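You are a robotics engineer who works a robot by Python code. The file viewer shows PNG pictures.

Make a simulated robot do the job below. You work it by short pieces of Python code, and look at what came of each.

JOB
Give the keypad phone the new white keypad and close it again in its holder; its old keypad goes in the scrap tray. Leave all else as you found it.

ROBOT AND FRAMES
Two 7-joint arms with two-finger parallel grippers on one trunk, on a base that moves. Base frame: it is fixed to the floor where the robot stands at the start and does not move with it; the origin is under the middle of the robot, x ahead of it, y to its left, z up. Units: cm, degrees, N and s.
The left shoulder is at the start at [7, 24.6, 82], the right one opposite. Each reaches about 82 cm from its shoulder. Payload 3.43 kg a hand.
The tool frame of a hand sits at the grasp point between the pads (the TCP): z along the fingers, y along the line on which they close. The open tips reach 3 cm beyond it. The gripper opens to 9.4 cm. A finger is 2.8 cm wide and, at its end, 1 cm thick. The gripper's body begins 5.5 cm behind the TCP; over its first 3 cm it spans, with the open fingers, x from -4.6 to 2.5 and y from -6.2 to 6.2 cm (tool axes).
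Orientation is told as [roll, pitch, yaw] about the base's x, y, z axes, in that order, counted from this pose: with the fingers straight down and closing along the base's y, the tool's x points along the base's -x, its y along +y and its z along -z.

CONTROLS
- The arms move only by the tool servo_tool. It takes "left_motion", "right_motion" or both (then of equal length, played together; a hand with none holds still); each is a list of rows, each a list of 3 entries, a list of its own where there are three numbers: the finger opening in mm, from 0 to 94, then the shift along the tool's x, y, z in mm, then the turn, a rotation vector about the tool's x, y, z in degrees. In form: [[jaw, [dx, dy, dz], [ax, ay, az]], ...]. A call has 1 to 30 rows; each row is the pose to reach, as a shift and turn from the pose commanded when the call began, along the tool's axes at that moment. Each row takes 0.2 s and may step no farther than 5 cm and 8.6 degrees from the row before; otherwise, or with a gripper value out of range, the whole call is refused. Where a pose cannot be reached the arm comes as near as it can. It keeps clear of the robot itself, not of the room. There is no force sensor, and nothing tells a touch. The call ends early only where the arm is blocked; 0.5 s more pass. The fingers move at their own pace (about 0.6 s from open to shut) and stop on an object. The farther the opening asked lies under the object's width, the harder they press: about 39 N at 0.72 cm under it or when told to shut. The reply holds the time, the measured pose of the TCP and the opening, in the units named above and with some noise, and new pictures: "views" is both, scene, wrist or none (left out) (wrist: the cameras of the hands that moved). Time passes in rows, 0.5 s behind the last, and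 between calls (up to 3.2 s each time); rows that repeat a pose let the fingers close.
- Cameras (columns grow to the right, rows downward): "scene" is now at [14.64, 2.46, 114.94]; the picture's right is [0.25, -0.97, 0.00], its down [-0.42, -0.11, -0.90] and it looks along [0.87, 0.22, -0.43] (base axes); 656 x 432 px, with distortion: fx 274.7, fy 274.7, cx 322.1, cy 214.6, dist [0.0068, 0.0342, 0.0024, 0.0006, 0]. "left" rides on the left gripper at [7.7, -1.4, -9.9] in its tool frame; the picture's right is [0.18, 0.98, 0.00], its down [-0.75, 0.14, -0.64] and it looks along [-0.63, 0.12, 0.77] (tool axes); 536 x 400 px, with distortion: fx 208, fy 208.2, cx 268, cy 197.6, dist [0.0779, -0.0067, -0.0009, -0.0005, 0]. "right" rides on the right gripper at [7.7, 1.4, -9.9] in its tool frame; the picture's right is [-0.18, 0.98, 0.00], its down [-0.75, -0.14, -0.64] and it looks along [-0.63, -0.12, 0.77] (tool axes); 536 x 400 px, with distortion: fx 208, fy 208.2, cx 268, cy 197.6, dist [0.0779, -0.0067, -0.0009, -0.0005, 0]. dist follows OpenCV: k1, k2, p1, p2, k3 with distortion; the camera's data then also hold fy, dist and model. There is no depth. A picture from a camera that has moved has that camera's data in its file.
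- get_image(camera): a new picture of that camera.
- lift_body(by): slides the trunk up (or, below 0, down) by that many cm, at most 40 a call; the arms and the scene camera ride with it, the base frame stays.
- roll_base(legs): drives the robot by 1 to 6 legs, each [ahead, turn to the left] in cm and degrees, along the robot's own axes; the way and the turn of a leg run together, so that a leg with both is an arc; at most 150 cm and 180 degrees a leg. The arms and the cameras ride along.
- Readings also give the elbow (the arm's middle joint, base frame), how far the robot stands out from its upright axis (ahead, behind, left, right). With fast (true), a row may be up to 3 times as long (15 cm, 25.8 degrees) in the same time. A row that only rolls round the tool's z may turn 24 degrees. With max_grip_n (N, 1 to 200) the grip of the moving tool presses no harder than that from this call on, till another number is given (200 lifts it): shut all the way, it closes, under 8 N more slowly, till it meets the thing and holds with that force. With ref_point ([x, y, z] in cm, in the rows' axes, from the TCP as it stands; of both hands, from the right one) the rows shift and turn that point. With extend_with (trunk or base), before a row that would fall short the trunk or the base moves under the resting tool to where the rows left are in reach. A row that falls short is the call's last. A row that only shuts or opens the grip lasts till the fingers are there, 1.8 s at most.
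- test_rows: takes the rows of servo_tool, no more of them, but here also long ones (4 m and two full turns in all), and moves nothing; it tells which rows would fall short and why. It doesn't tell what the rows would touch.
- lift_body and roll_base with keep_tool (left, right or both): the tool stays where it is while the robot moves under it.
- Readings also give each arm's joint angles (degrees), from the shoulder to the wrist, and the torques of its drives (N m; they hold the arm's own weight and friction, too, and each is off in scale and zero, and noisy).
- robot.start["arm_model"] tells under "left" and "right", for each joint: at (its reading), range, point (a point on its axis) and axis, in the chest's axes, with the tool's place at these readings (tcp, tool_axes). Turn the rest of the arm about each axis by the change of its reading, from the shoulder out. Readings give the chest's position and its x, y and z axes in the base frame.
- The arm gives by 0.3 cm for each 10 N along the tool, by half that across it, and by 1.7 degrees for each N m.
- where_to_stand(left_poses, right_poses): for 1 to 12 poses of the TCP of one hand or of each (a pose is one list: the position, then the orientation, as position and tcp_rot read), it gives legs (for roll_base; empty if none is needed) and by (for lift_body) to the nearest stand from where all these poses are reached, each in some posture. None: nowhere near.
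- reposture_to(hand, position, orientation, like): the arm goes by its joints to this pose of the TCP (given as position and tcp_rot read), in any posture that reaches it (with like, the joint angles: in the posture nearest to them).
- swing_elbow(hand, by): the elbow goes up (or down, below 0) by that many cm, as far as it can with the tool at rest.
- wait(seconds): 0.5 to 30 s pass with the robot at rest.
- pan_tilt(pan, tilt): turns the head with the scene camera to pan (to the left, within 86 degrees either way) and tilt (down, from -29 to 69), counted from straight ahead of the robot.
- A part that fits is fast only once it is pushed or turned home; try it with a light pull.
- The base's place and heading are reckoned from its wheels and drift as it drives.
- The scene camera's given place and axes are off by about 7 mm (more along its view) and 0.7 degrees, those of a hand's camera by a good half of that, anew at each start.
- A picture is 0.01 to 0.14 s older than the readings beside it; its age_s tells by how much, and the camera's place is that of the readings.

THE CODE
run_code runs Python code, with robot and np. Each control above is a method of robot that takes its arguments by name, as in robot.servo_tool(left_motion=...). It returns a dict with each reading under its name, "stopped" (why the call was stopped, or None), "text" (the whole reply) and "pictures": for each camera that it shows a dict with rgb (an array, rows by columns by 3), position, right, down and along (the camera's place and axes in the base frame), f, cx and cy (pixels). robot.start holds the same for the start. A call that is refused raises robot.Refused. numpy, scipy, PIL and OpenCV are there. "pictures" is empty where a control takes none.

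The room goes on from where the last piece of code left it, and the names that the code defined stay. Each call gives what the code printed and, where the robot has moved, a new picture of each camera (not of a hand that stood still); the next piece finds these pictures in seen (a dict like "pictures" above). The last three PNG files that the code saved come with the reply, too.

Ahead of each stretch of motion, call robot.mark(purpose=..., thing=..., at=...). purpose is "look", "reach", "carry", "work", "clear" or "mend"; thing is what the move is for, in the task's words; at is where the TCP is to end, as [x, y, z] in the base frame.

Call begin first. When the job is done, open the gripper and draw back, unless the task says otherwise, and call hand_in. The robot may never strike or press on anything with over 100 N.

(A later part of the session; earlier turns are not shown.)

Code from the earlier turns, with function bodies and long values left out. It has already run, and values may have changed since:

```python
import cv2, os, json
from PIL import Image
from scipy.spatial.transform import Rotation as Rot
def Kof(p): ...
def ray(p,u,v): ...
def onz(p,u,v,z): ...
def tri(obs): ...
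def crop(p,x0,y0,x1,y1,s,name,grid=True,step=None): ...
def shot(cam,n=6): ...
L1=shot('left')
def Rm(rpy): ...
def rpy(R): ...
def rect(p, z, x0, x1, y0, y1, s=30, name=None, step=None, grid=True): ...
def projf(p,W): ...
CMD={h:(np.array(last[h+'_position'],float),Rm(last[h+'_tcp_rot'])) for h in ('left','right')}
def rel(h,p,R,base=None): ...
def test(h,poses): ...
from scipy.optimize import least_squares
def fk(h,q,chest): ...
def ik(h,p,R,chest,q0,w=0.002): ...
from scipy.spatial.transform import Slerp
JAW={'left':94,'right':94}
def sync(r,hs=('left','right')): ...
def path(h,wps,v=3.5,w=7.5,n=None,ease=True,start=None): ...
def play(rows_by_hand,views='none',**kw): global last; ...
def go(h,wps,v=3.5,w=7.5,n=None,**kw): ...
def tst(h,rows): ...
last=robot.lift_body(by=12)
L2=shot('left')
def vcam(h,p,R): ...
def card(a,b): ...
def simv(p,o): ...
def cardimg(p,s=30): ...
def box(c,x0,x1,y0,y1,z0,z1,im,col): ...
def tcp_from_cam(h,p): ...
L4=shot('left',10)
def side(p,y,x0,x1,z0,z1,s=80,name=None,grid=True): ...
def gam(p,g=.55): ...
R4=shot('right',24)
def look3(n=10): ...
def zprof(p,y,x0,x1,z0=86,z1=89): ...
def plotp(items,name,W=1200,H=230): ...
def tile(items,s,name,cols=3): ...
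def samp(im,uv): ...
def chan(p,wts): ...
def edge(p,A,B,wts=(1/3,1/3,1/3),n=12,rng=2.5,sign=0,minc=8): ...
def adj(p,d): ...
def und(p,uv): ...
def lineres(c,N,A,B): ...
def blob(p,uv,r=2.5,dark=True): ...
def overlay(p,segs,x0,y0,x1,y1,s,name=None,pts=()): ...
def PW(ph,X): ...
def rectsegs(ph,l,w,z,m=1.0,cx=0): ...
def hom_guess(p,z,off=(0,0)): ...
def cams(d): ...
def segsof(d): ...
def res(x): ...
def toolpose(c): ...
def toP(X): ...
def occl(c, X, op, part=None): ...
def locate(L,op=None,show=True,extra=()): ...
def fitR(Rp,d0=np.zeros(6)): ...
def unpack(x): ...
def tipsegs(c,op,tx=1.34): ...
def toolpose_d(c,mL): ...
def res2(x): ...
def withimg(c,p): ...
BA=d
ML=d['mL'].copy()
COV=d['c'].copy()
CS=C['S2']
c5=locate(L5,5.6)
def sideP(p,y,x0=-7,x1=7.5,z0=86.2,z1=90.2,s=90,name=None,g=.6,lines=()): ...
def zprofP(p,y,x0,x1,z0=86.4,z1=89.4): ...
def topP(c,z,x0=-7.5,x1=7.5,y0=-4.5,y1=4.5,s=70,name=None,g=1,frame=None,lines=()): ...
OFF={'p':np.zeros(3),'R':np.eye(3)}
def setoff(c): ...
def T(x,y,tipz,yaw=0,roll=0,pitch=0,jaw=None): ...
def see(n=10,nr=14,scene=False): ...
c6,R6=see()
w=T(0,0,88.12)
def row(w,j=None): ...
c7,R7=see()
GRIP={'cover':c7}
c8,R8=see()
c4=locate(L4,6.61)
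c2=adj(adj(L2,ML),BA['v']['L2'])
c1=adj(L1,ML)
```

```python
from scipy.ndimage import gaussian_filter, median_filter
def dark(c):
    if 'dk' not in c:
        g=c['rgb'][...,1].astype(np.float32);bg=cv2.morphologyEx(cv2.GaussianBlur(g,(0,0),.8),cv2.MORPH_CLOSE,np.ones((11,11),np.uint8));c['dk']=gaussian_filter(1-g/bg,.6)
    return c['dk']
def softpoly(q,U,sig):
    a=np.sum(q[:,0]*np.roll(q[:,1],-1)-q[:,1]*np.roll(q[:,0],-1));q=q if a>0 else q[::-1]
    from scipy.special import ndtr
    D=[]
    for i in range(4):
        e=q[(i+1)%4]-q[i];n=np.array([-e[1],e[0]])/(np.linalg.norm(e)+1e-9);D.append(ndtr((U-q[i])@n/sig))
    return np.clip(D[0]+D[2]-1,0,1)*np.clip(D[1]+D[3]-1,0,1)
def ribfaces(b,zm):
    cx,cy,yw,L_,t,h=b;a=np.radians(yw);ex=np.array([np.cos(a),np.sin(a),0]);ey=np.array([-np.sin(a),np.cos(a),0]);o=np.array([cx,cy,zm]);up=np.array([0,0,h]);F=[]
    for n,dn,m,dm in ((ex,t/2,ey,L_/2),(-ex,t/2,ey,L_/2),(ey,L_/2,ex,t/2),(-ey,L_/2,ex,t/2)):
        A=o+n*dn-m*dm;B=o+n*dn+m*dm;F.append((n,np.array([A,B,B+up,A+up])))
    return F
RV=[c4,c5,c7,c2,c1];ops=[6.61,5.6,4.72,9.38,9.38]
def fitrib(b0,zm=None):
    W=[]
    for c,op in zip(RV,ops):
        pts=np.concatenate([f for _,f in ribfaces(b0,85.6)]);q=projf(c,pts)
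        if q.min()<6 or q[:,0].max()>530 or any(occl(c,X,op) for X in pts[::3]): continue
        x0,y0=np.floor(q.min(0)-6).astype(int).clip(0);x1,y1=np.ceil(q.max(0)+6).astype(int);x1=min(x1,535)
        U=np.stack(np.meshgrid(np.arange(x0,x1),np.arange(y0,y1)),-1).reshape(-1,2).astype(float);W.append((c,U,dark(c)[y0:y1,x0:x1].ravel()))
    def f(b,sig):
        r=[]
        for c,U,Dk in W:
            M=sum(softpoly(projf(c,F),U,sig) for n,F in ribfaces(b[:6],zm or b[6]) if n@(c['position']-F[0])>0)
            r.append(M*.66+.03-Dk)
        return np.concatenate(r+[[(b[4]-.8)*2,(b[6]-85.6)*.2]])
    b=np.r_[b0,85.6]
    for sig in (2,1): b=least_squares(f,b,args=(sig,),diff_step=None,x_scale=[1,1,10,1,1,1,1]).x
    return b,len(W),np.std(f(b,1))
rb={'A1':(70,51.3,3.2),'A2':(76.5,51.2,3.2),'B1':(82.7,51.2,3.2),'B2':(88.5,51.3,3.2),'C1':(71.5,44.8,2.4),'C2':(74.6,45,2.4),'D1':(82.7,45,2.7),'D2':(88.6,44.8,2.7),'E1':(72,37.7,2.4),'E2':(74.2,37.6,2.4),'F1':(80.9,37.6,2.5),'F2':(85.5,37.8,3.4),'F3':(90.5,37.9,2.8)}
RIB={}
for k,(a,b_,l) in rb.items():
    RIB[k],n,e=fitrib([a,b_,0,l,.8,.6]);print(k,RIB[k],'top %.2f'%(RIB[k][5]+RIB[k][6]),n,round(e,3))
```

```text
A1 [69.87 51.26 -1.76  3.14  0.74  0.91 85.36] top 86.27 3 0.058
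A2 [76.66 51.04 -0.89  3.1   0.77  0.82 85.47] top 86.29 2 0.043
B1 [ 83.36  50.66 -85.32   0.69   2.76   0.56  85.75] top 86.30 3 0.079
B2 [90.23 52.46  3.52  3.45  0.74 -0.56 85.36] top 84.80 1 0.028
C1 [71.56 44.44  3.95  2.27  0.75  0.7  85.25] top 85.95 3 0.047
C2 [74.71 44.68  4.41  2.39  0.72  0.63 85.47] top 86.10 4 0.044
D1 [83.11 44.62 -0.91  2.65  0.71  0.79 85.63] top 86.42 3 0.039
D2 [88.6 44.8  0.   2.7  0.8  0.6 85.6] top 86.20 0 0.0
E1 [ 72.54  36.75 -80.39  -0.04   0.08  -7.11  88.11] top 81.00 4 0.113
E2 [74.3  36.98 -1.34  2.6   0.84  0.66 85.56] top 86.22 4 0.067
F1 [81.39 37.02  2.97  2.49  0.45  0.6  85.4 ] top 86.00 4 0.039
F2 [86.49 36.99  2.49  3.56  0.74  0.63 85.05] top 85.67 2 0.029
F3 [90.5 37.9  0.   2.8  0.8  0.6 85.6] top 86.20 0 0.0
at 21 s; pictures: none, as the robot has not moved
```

```python
plotp([(str(xx),*zprofP(R4,-4.22,*xx,z0=84.8,z1=87.4)) for xx in [(.5,3),(3,6)]],'a.png')
ZM=85.5
rb={'A1':(69.9,51.2,3.1),'A2':(76.66,51,3.1),'B1':(83.2,50.7,3.2),'B2':(89.1,51,3.2),'C1':(71.5,44.5,2.4),'C2':(74.7,44.7,2.4),'D1':(83.1,44.6,2.7),'D2':(89.1,44.5,2.7),'E1':(72.1,37.1,2.4),'E2':(74.3,37,2.4),'F1':(81.3,37.1,2.5),'F2':(86.2,37.2,3.4),'F3':(91.3,37.4,2.8)}
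RV=[c4,c5,c7,c8,c2,c1,CS];ops=[6.61,5.6,4.72,4.72,9.38,9.38,None]
_oc=occl
def fitrib(b0,zm):
    W=[]
    for c,op in zip(RV,ops):
        pts=np.concatenate([f for _,f in ribfaces(b0,zm)]);q=projf(c,pts)
        if q.min()<6 or (op and q[:,0].max()>530): continue
        x0,y0=np.floor(q.min(0)-4).astype(int).clip(0);x1,y1=np.ceil(q.max(0)+4).astype(int);x1=min(x1,535)
        im=c['rgb'][y0:y1,x0:x1].astype(float)
        if ((im[...,1]-im[...,0])<6).mean()>.02: continue
        U=np.stack(np.meshgrid(np.arange(x0,x1),np.arange(y0,y1)),-1).reshape(-1,2).astype(float);W.append((c,U,dark(c)[y0:y1,x0:x1].ravel()))
    def f(b,sig):
        r=[]
        for c,U,Dk in W:
            M=sum(softpoly(projf(c,F),U,sig) for n,F in ribfaces(b[:6],zm) if n@(c['position']-F[0])>0)
            r.append(M*.66+.03-Dk)
        return np.concatenate(r+[[(b[4]-.8)*2]])
    b=np.array(b0,float)
    for sig in (2,1): b=least_squares(f,b,args=(sig,),bounds=(np.array(b0)-[1,1,9,.7,.3,.4],np.array(b0)+[1,1,9,.7,.3,.6])).x
    return b,len(W),np.std(f(b,1))
for k,(a,b_,l) in rb.items():
    RIB[k],n,e=fitrib([a,b_,0,l,.8,.65],ZM);print(k,RIB[k],'top %.2f'%(RIB[k][5]+ZM),n,round(e,3))
segs=[(F[i],F[(i+1)%4]) for b in RIB.values() for n,F in ribfaces(b,ZM) for i in (2,)]
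overlay(c7,segs,330,10,536,260,4,'b.png')
```

```text
A1 [69.85 51.22 -1.49  3.27  0.75  0.86] top 86.36 4 0.066
A2 [76.67 51.08 -1.11  3.24  0.77  0.8 ] top 86.30 4 0.054
B1 [83.54 51.23  3.4   3.3   0.72  0.51] top 86.01 7 0.059
B2 [89.55 51.47  3.53  3.33  0.69  0.54] top 86.04 6 0.044
C1 [71.53 44.44  4.28  2.53  0.75  0.65] top 86.15 4 0.054
C2 [74.71 44.67  4.41  2.42  0.72  0.62] top 86.12 5 0.05
D1 [83.18 44.76 -1.28  2.71  0.72  0.8 ] top 86.30 7 0.047
D2 [89.54 44.71  0.03  2.7   0.75  0.34] top 85.84 6 0.079
E1 [72.12 37.14 -5.01  2.55  0.74  0.68] top 86.18 6 0.076
E2 [74.25 36.98 -1.19  2.57  0.73  0.7 ] top 86.20 6 0.075
F1 [81.37 37.    3.06  2.54  0.5   0.57] top 86.07 7 0.046
F2 [86.17 37.3   3.14  3.62  0.74  0.61] top 86.11 3 0.043
F3 [91.52 37.47  3.26  2.98  0.65  0.52] top 86.02 4 0.045
at 21 s; pictures: a.png, b.png
```

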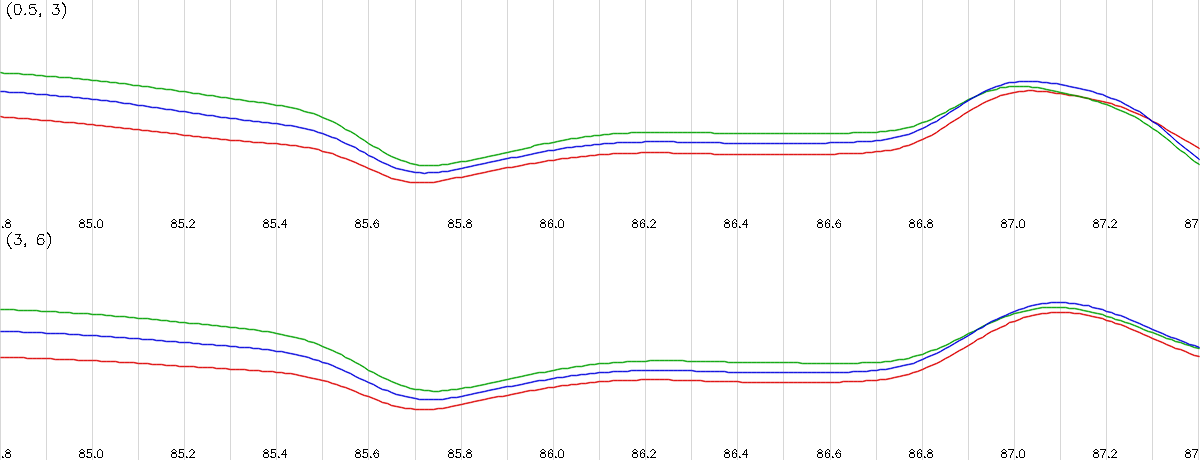

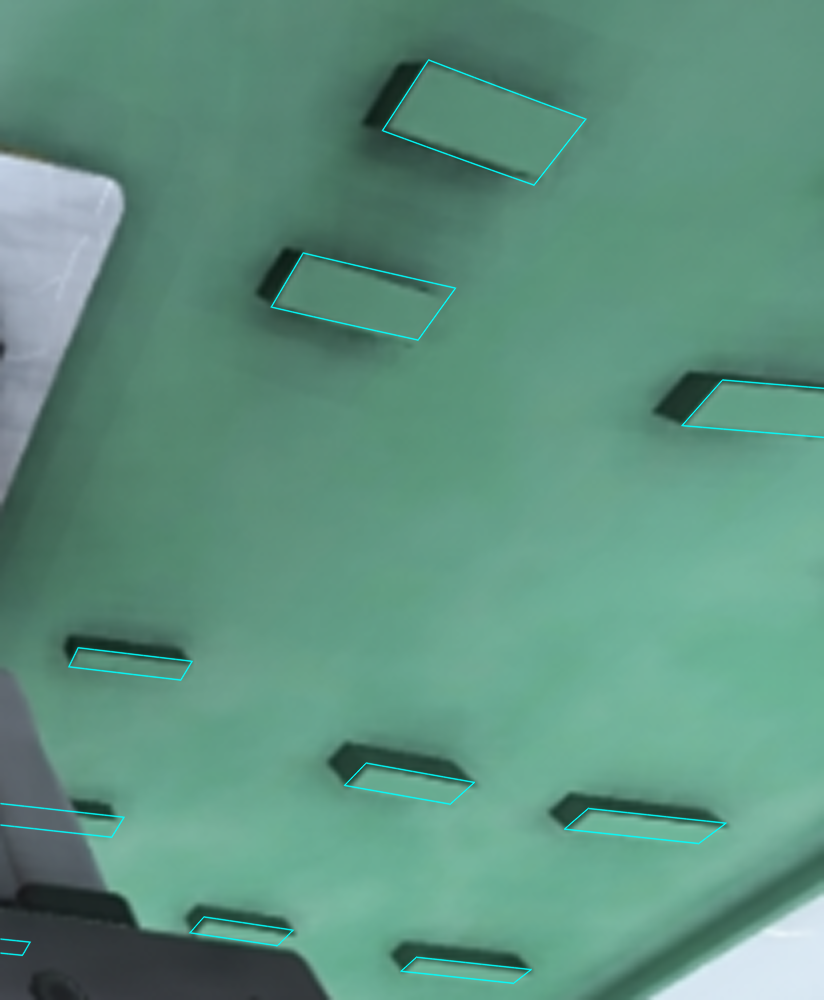

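```python
def W(x,y,tipz,yaw=0,roll=0,pitch=0,jaw=None):
    R=Rm([roll,pitch,yaw]);p=np.array([x,y,tipz],float)-R@[0,0,3]
    return (p+OFF['p'],OFF['R']@R,jaw)
def ss(t): t=np.clip(t,0,1);return t*t*(3-2*t)
def hop(w,top,n=None,a=.12,b=.82,up=.32,dn=.6,jw=(.25,.7),h='left',start=None,j0=None):
    """rise, cross and descend in one flowing path; top = TCP height of the crossing"""
    p0,R0_=start or CMD[h];p1,R1_,j1=w;j0=JAW[h] if j0 is None else j0;j1=j0 if j1 is None else j1
    n=n or int(np.clip(np.linalg.norm(p1[:2]-p0[:2])/2.2+2,7,30));sl=Slerp([0,1],Rot.from_matrix([R0_,R1_]));out=[]
    for s in np.arange(1,n+1)/n:
        u=float(ss((s-a)/(b-a)));p=p0+(p1-p0)*u
        p[2]=p0[2]+(top-p0[2])*ss(s/up)+(p1[2]-top)*ss((s-dn)/(1-dn))
        out.append((p,sl(u).as_matrix(),j0+(j1-j0)*float(np.clip((s-jw[0])/(jw[1]-jw[0]),0,1))))
    return out
OFF0={'p':np.array([-.09,.05,-.24]),'R':Rot.from_rotvec([-.12,0,.22],degrees=True).as_matrix()}
def nom(): OFF.update(OFF0)
nom()
SPOT={'cover':(73.26,51.15,-1.2),'battery':(73.12,44.55,4.2),'frame':(86.55,51.35,3.0),'board':(86.35,44.73,-.8)}
x_,y_,yw=SPOT['cover']
rows=hop(W(x_,y_,86.6,yw),94,n=13)+[row(W(x_,y_,86.35,yw)),row(W(x_,y_,86.2,yw))]
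print(tst('left',rows))
robot.mark(purpose="carry",thing="back cover of the keypad phone",at=[x_,y_,89.2])
play({'left':rows});print(last['left_joint angles'],last['left_joint torques'],last['left_elbow'])
L9=shot('left',10);S9=shot('scene',8);R9=shot('right',14)
c9=adj(L9,ML);print(toolpose(c9)[0],rpy(toolpose(c9)[1]))
ims=[overlay(c,[],210,50,340,235,5) for c in (c8,c9)]
Image.fromarray(np.hstack(ims)).save('a.png')
crop(S9,345,270,425,370,10,'b.png')
sideP(R9,-2.42,name='c.png')
```

```text
every row is in reach
left t 24.3 pos [73.26, 51.23, 89.08] rot [-0.1, 0.1, -0.9] open 4.72 | cmd [73.17 51.2  88.96] [-0.12 -0.   -0.98]
[166.9, 14.5, 10.6, 107.3, 2.7, -74.6, 36.3] [11.8, -1.88, 2.05, -7.43, -0.12, -0.01, 0.05] [42.93, 59.09, 120.42]
[73.24 51.19 89.3 ] [-0.1   0.13 -0.91]
at 24 s; pictures: scene, left, a.png, b.png, c.png
```

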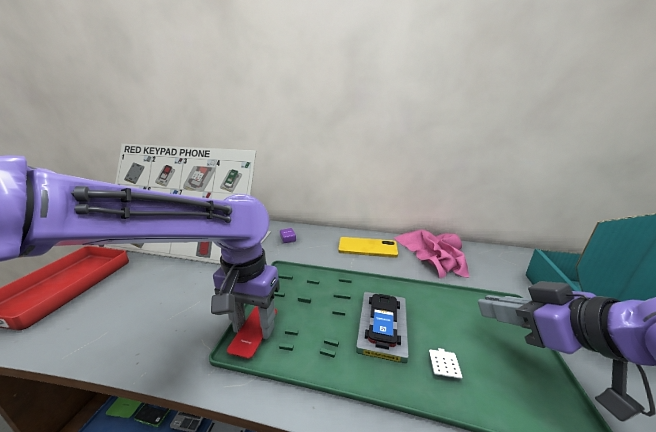

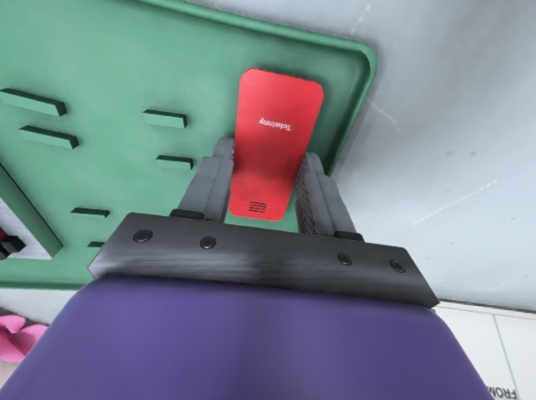

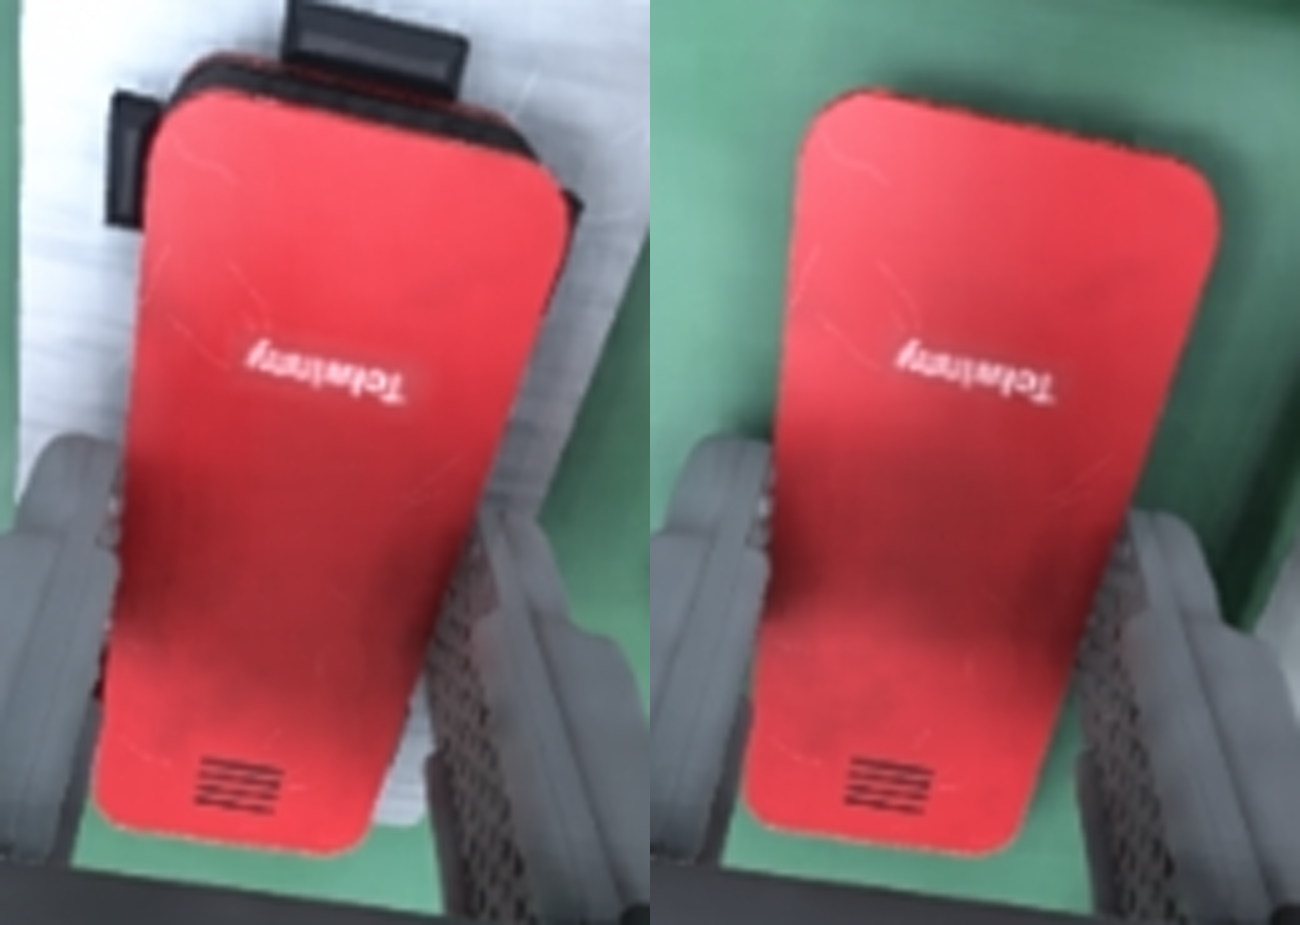

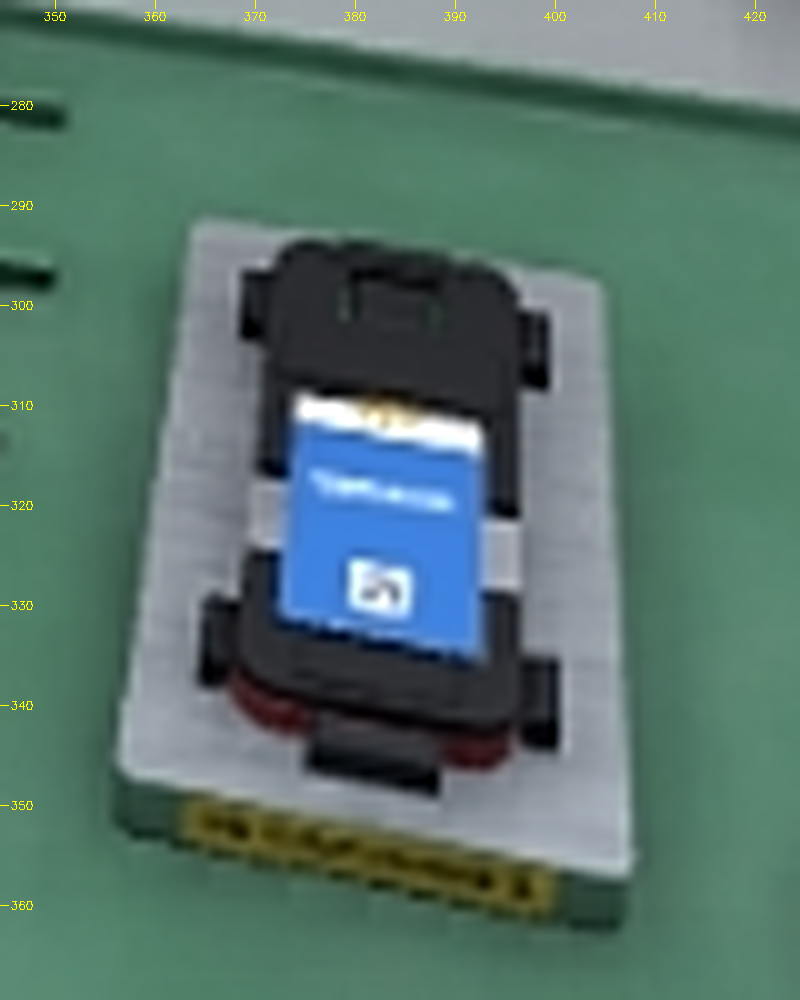

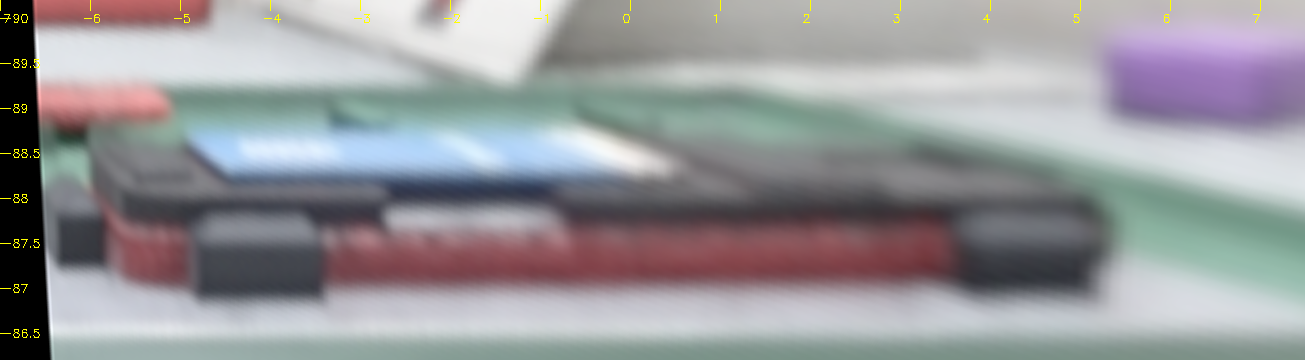

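```python
PUT={'cover':(CMD['left'][0].copy(),CMD['left'][1].copy())}
robot.mark(purpose="clear",thing="back cover of the keypad phone",at=[73.26,51.15,89.2])
play({'left':[row(CMD['left']+(56,))]})
L10=shot('left',10);c10=adj(L10,ML);REST={'cover':c10}
robot.mark(purpose="reach",thing="battery of the keypad phone",at=[78.8,28.3,93])
play({'left':hop(T(-1.75,0,90.0,jaw=43),94,n=12,dn=.7)})
c11,R11=see(14,0)
ims=[overlay(c,[],210,50,340,235,5) for c in (c9,c10)]
Image.fromarray(np.hstack(ims)).save('a.png')
topP(c11,88.1,name='b.png',g=.6,s=80)
crop(gam(c11,.6),215,55,345,225,7,'c.png')
```

```text
left t 24.8 pos [73.27, 51.22, 89.07] rot [-0.1, 0.1, -0.9] open 5.63 | cmd [73.17 51.2  88.96] [-0.12 -0.   -0.98]
left t 27.9 pos [78.8, 28.38, 92.86] rot [0.0, 0.1, 0.9] open 4.27 | cmd [78.67 28.37 92.76] [-0.12  0.    0.87]
located: tcp(phone frame) [-1.805, -0.027, 92.968] tipz 89.968 tip xy [-1.805, -0.022] rpy [0.1  0.01 0.79] | n 32 med 0.05 corr [ 0.03 -0.08 -0.    0.07 -0.01  0.05]
at 28 s; pictures: scene, left, a.png, b.png, c.png
```

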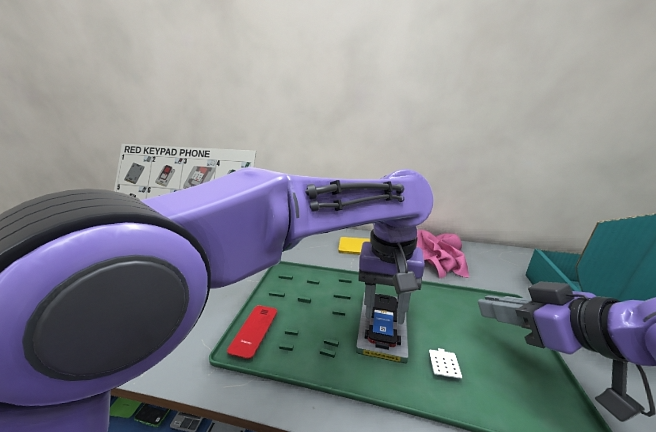

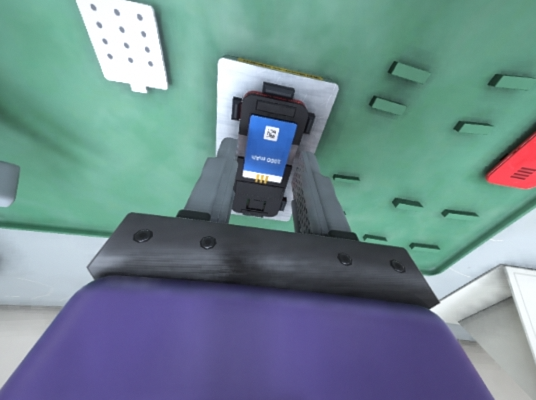

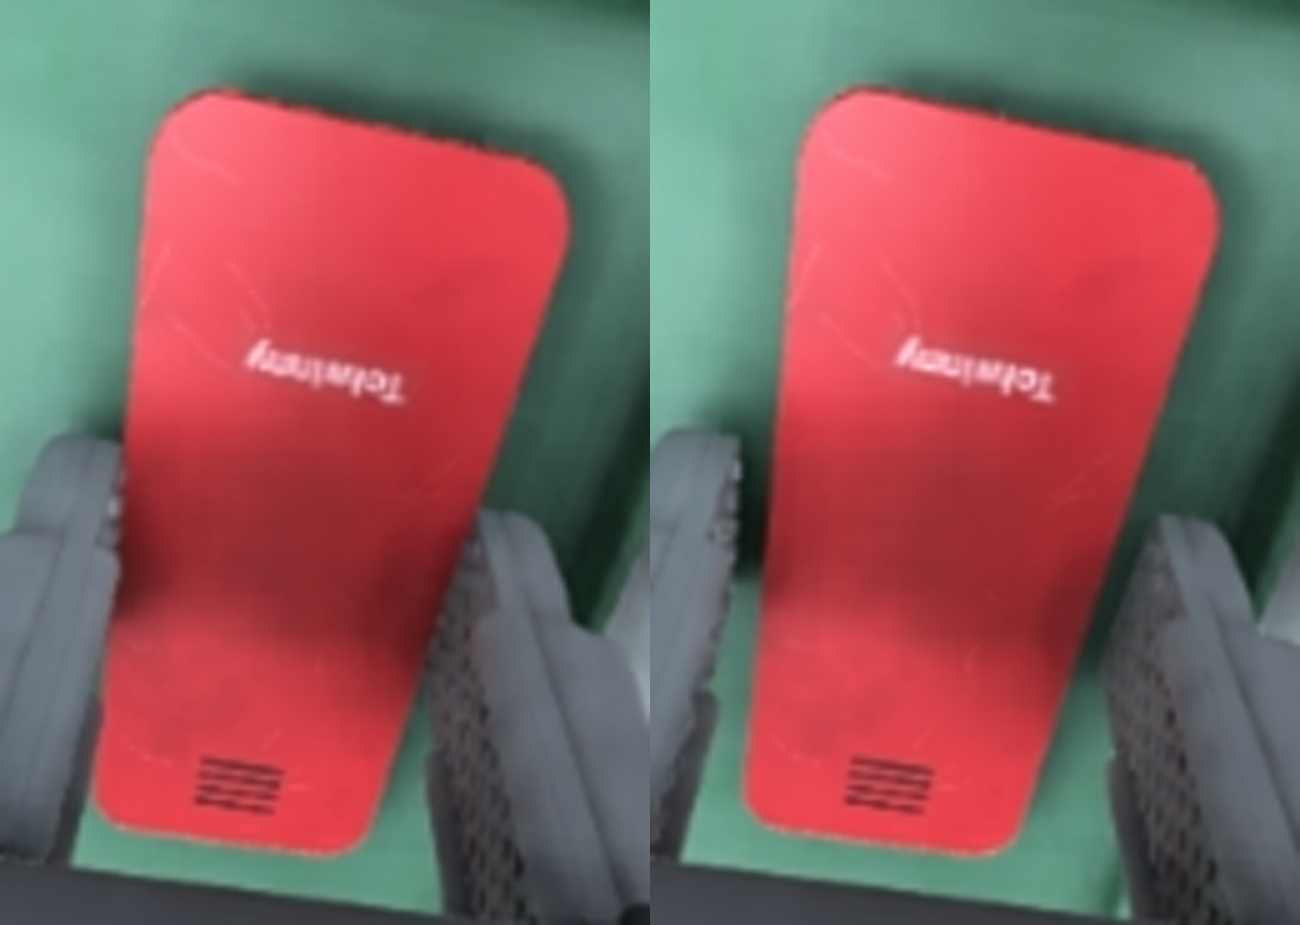

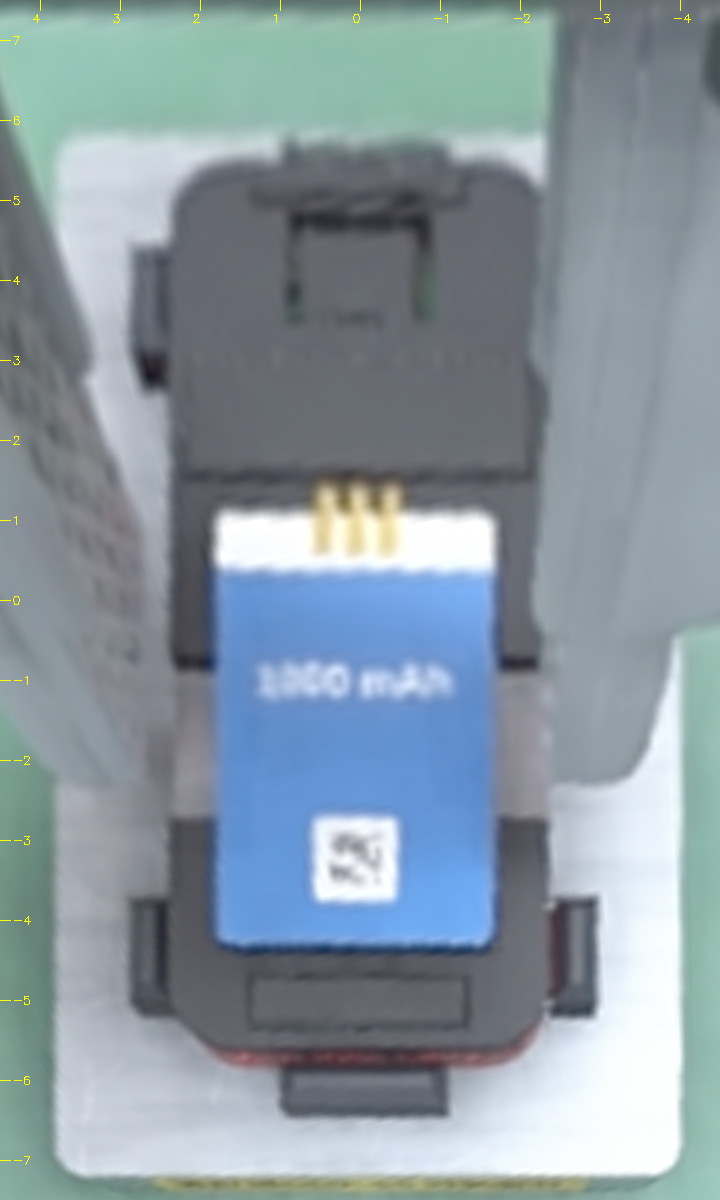

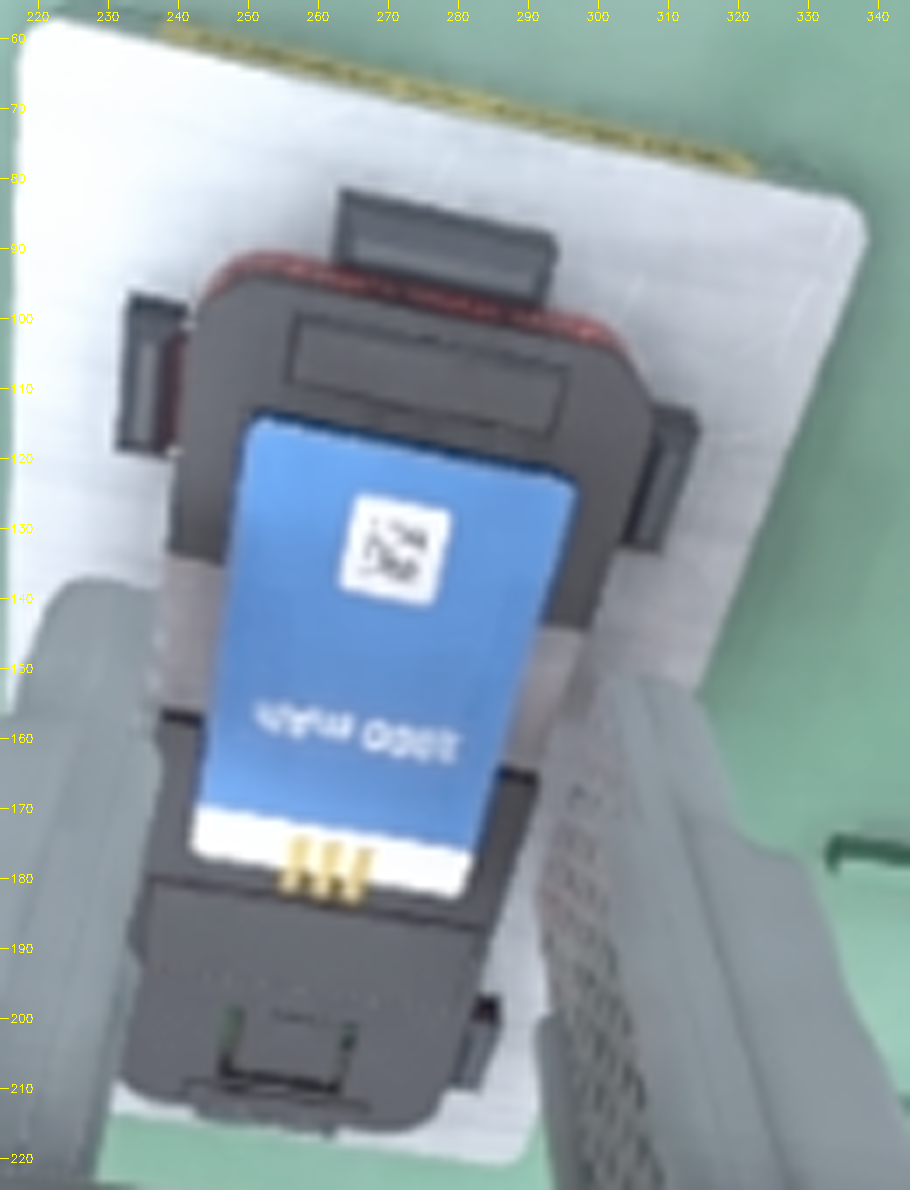

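```python
R9b=shot('right',30)
plotp([('y=-2.38 '+str(xx),zprofP(R9,-2.38,*xx)[0],[zprofP(R9,-2.38,*xx)[1],zprofP(R9b,-2.38,*xx)[1]]) for xx in [(-3.3,-2.9),(-2.4,-1.1),(-.5,-.1),(1.5,3)]],'a.png')
sideP(R9,-1.74,x0=-6.5,x1=2.5,z0=87,z1=89.3,s=140,name='b.png',g=.45)
cs=withimg(CS,S9)
for nm,a,b in [('near R',(250.3,113.6),(392.3,335.3)),('near L',(297.3,123.4),(372.3,331.2)),('far R',(241.5,176.8),(392.6,311.8)),('far L',(281.3,183),(374.2,308.8)),('qr',(271,133.2),(382.5,328.4))]:
    X,e=tri([(c11,*a),(cs,*b)]);print(nm,toP(X),np.round(e,2))
print('qr side',toP(onz(c11,271,133.2,88.2)))
```

```text
near R [-4.43 -1.61 88.35] [0.04 0.04]
near L [-4.41  1.75 88.38] [0.01 0.01]
far R [ 0.94 -1.65 88.38] [0.05 0.05]
far L [ 0.81  1.79 88.49] [0.03 0.03]
qr [-3.32  0.06 88.31] [0.02 0.02]
qr side [-3.29  0.05 88.2 ]
at 28 s; pictures: a.png, b.png
```

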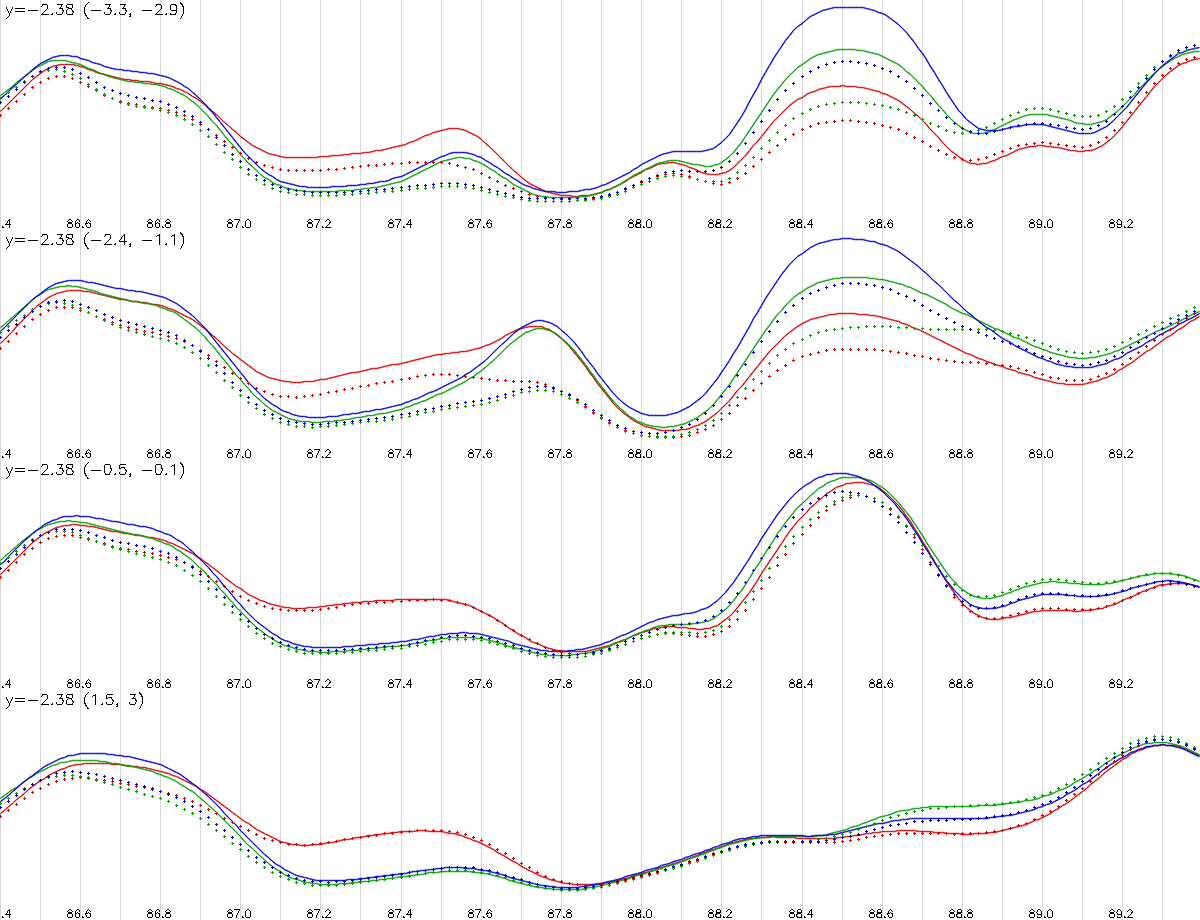

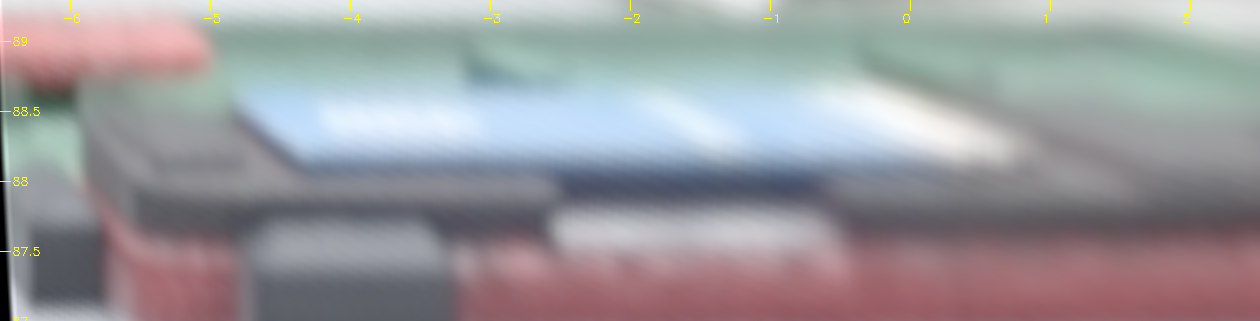

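```python
setoff(c11);print(OFF['p'])
robot.mark(purpose="reach",thing="battery of the keypad phone",at=[79.0,28.35,91.0])
BP=-7.5
play({'left':[row(T(-1.55,.02,89.6,pitch=-2.5)),row(T(-1.2,.02,89.0,pitch=-6)),row(T(-1.11,.02,88.4,pitch=BP)),row(T(-1.11,.02,88.05,pitch=BP))]})
c12,R12=see()
sideP(R12,-2.38,name='a.png',lines=(88.0,88.29),x1=3,s=120)
topP(c12,87.95,name='b.png',g=.6,s=90,x1=3)
```

```text
[-0.04  0.08 -0.21]
left t 29.2 pos [79.07, 28.44, 90.85] rot [-0.2, -7.6, 0.8] open 4.27 | cmd [78.97 28.42 90.82] [-0.22 -7.51  0.76]
located: tcp(phone frame) [-1.447, 0.111, 91.086] tipz 88.112 tip xy [-1.054, 0.105] rpy [-0.13 -7.53  0.78] | n 34 med 0.03 corr [-0.   -0.07 -0.1   0.02 -0.01 -0.01]
at 29 s; pictures: scene, left, a.png, b.png
```

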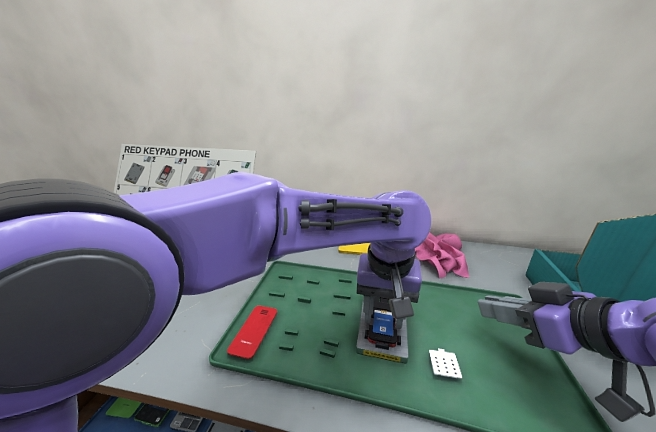

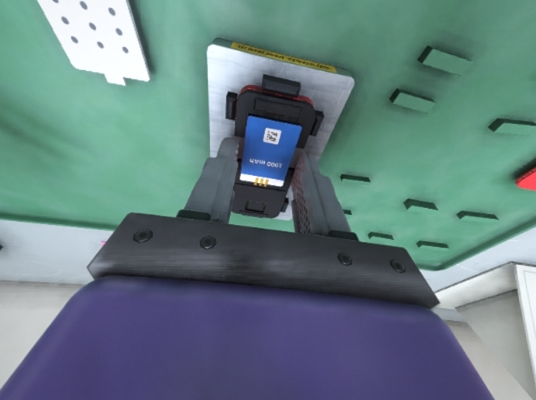

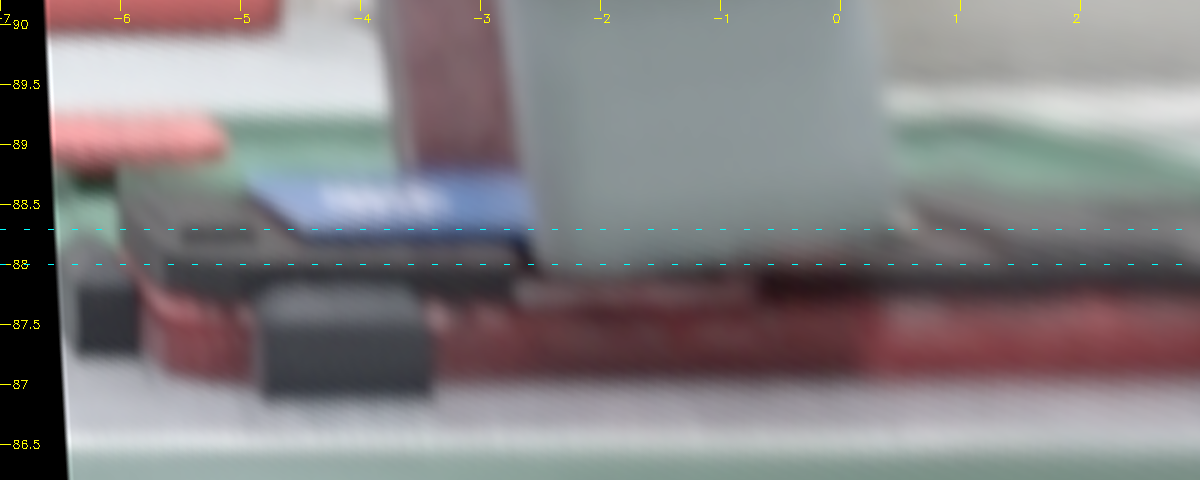

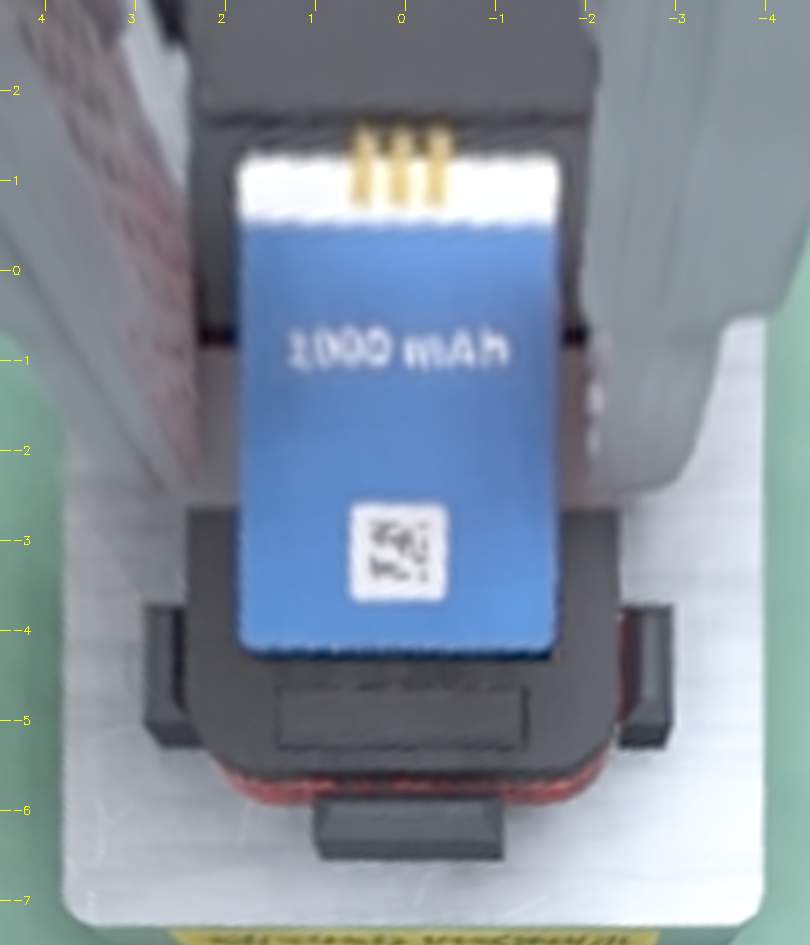

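```python
setoff(c12)
w=T(-1.07,.04,88.03,pitch=BP)
play({'left':[row(w,43),row(w,0)]},max_grip_n=15)
c13,R13=see(10,8);GRIP['battery']=c13
if 3.2<last['left_opening']<3.6:
    robot.mark(purpose="work",thing="battery of the keypad phone",at=[79.0,28.35,92.0])
    play({'left':path('left',[T(-1.07,.04,89.1,pitch=BP)],n=4,ease=False)})
c14,R14=see()
sideP(R14,-2.38,name='a.png',lines=(88.0,88.29))
ims=[overlay(gam(c,.7),[],215,60,335,235,5) for c in (c13,c14)]
Image.fromarray(np.hstack(ims)).save('b.png')
```

```text
left t 30.6 pos [79.14, 28.41, 90.94] rot [-0.2, -7.6, 0.8] open 3.31 | cmd [78.96 28.35 90.73] [-0.1  -7.48  0.63]
located: tcp(phone frame) [-1.429, 0.06, 91.061] tipz 88.086 tip xy [-1.036, 0.055] rpy [-0.1  -7.53  0.78] | n 34 med 0.04 corr [-0.01 -0.07 -0.09  0.02 -0.   -0.01]
left t 31.8 pos [79.04, 28.38, 91.95] rot [-0.2, -7.6, 0.8] open 3.31 | cmd [78.96 28.35 91.8 ] [-0.1  -7.48  0.63]
located: tcp(phone frame) [-1.489, 0.088, 92.104] tipz 89.130 tip xy [-1.093, 0.08] rpy [-0.18 -7.58  0.81] | n 36 med 0.06 corr [-0.05  0.02 -0.03 -0.   -0.   -0.01]
at 32 s; pictures: scene, left, a.png, b.png
```

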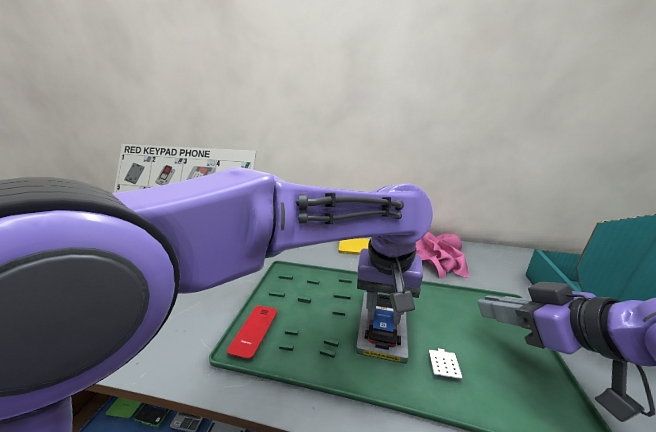

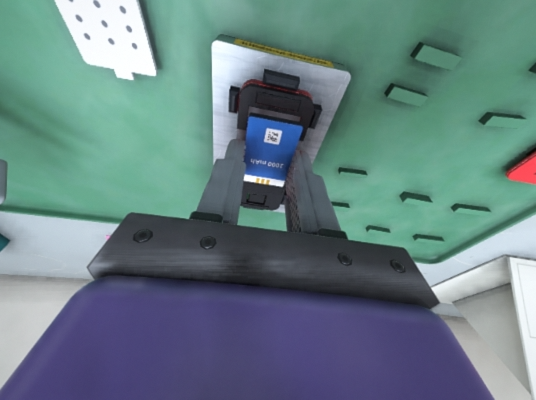

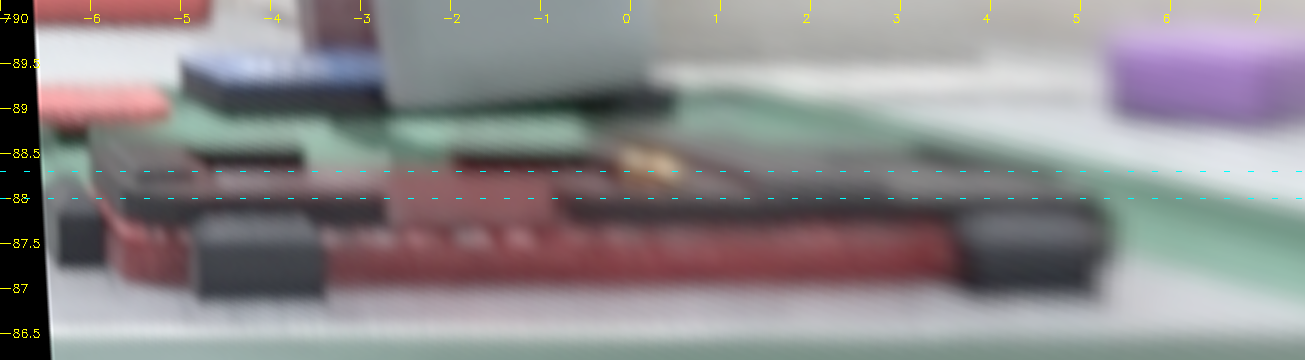

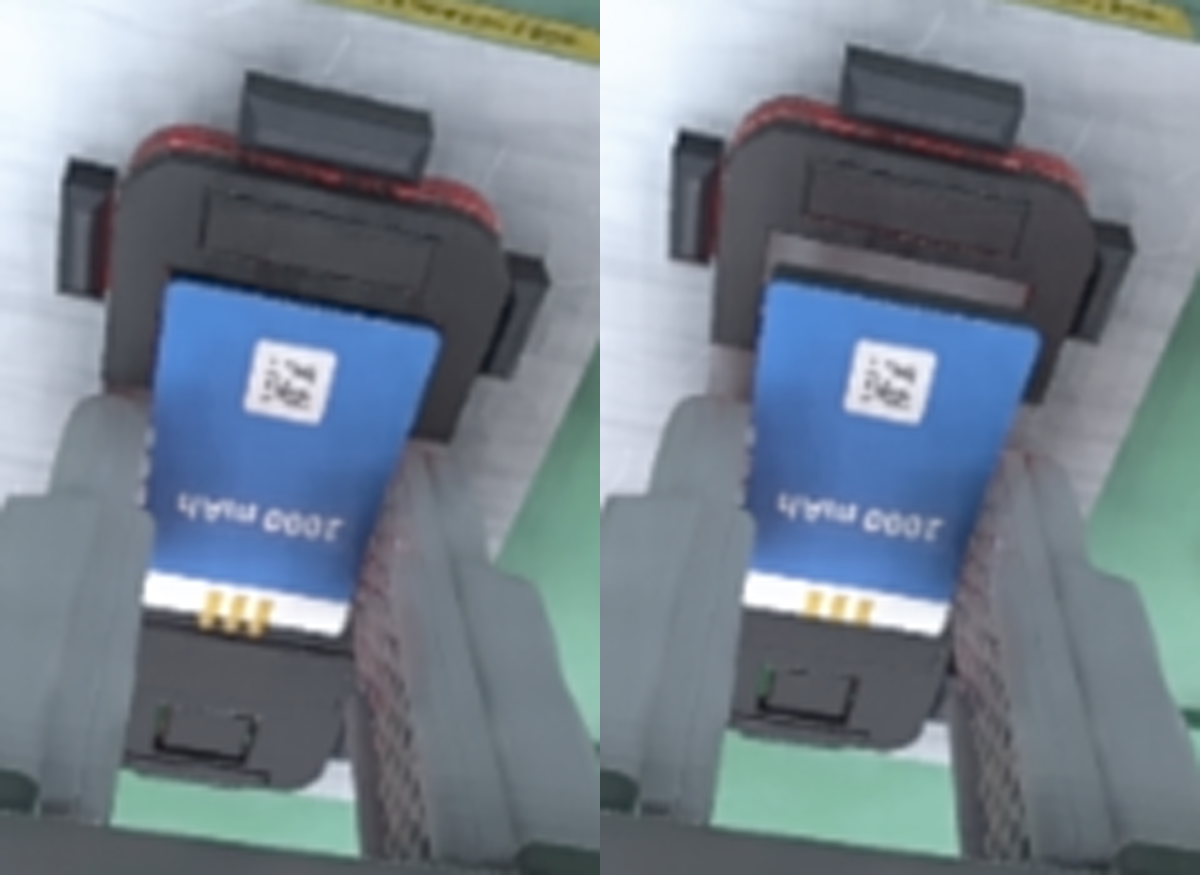

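```python
nom()
def spot(name,dx,tipz,pitch=0,jaw=None):
    x_,y_,yw=SPOT[name];a=np.radians(yw);return W(x_+dx*np.cos(a),y_+dx*np.sin(a),tipz,yw,pitch=pitch,jaw=jaw)
rows=hop(spot('battery',.63,86.85,BP),93.5,n=11)+[row(spot('battery',.63,86.58,BP)),row(spot('battery',.63,86.42,BP))]
print(tst('left',rows))
robot.mark(purpose="carry",thing="battery of the keypad phone",at=[73.4,44.6,89.4])
play({'left':rows})
L15=shot('left',8);S15=shot('scene',10);R15=shot('right',20)
c15=adj(L15,ML);print(toolpose(c15)[0],rpy(toolpose(c15)[1]))
ims=[overlay(gam(c,.7),[],215,60,335,235,5) for c in (c14,c15)]
Image.fromarray(np.hstack(ims)).save('a.png')
crop(gam(S15,.6),345,280,425,370,11,'b.png')
sideP(R15,-2.38,name='c.png')
```

```text
every row is in reach
left t 34.8 pos [73.25, 44.56, 89.54] rot [0.0, -7.7, 4.1] open 3.31 | cmd [73.27 44.62 89.15] [-0.12 -7.49  4.44]
[73.4  44.45 89.67] [ 0.11 -7.72  4.  ]
at 35 s; pictures: scene, left, a.png, b.png, c.png
```

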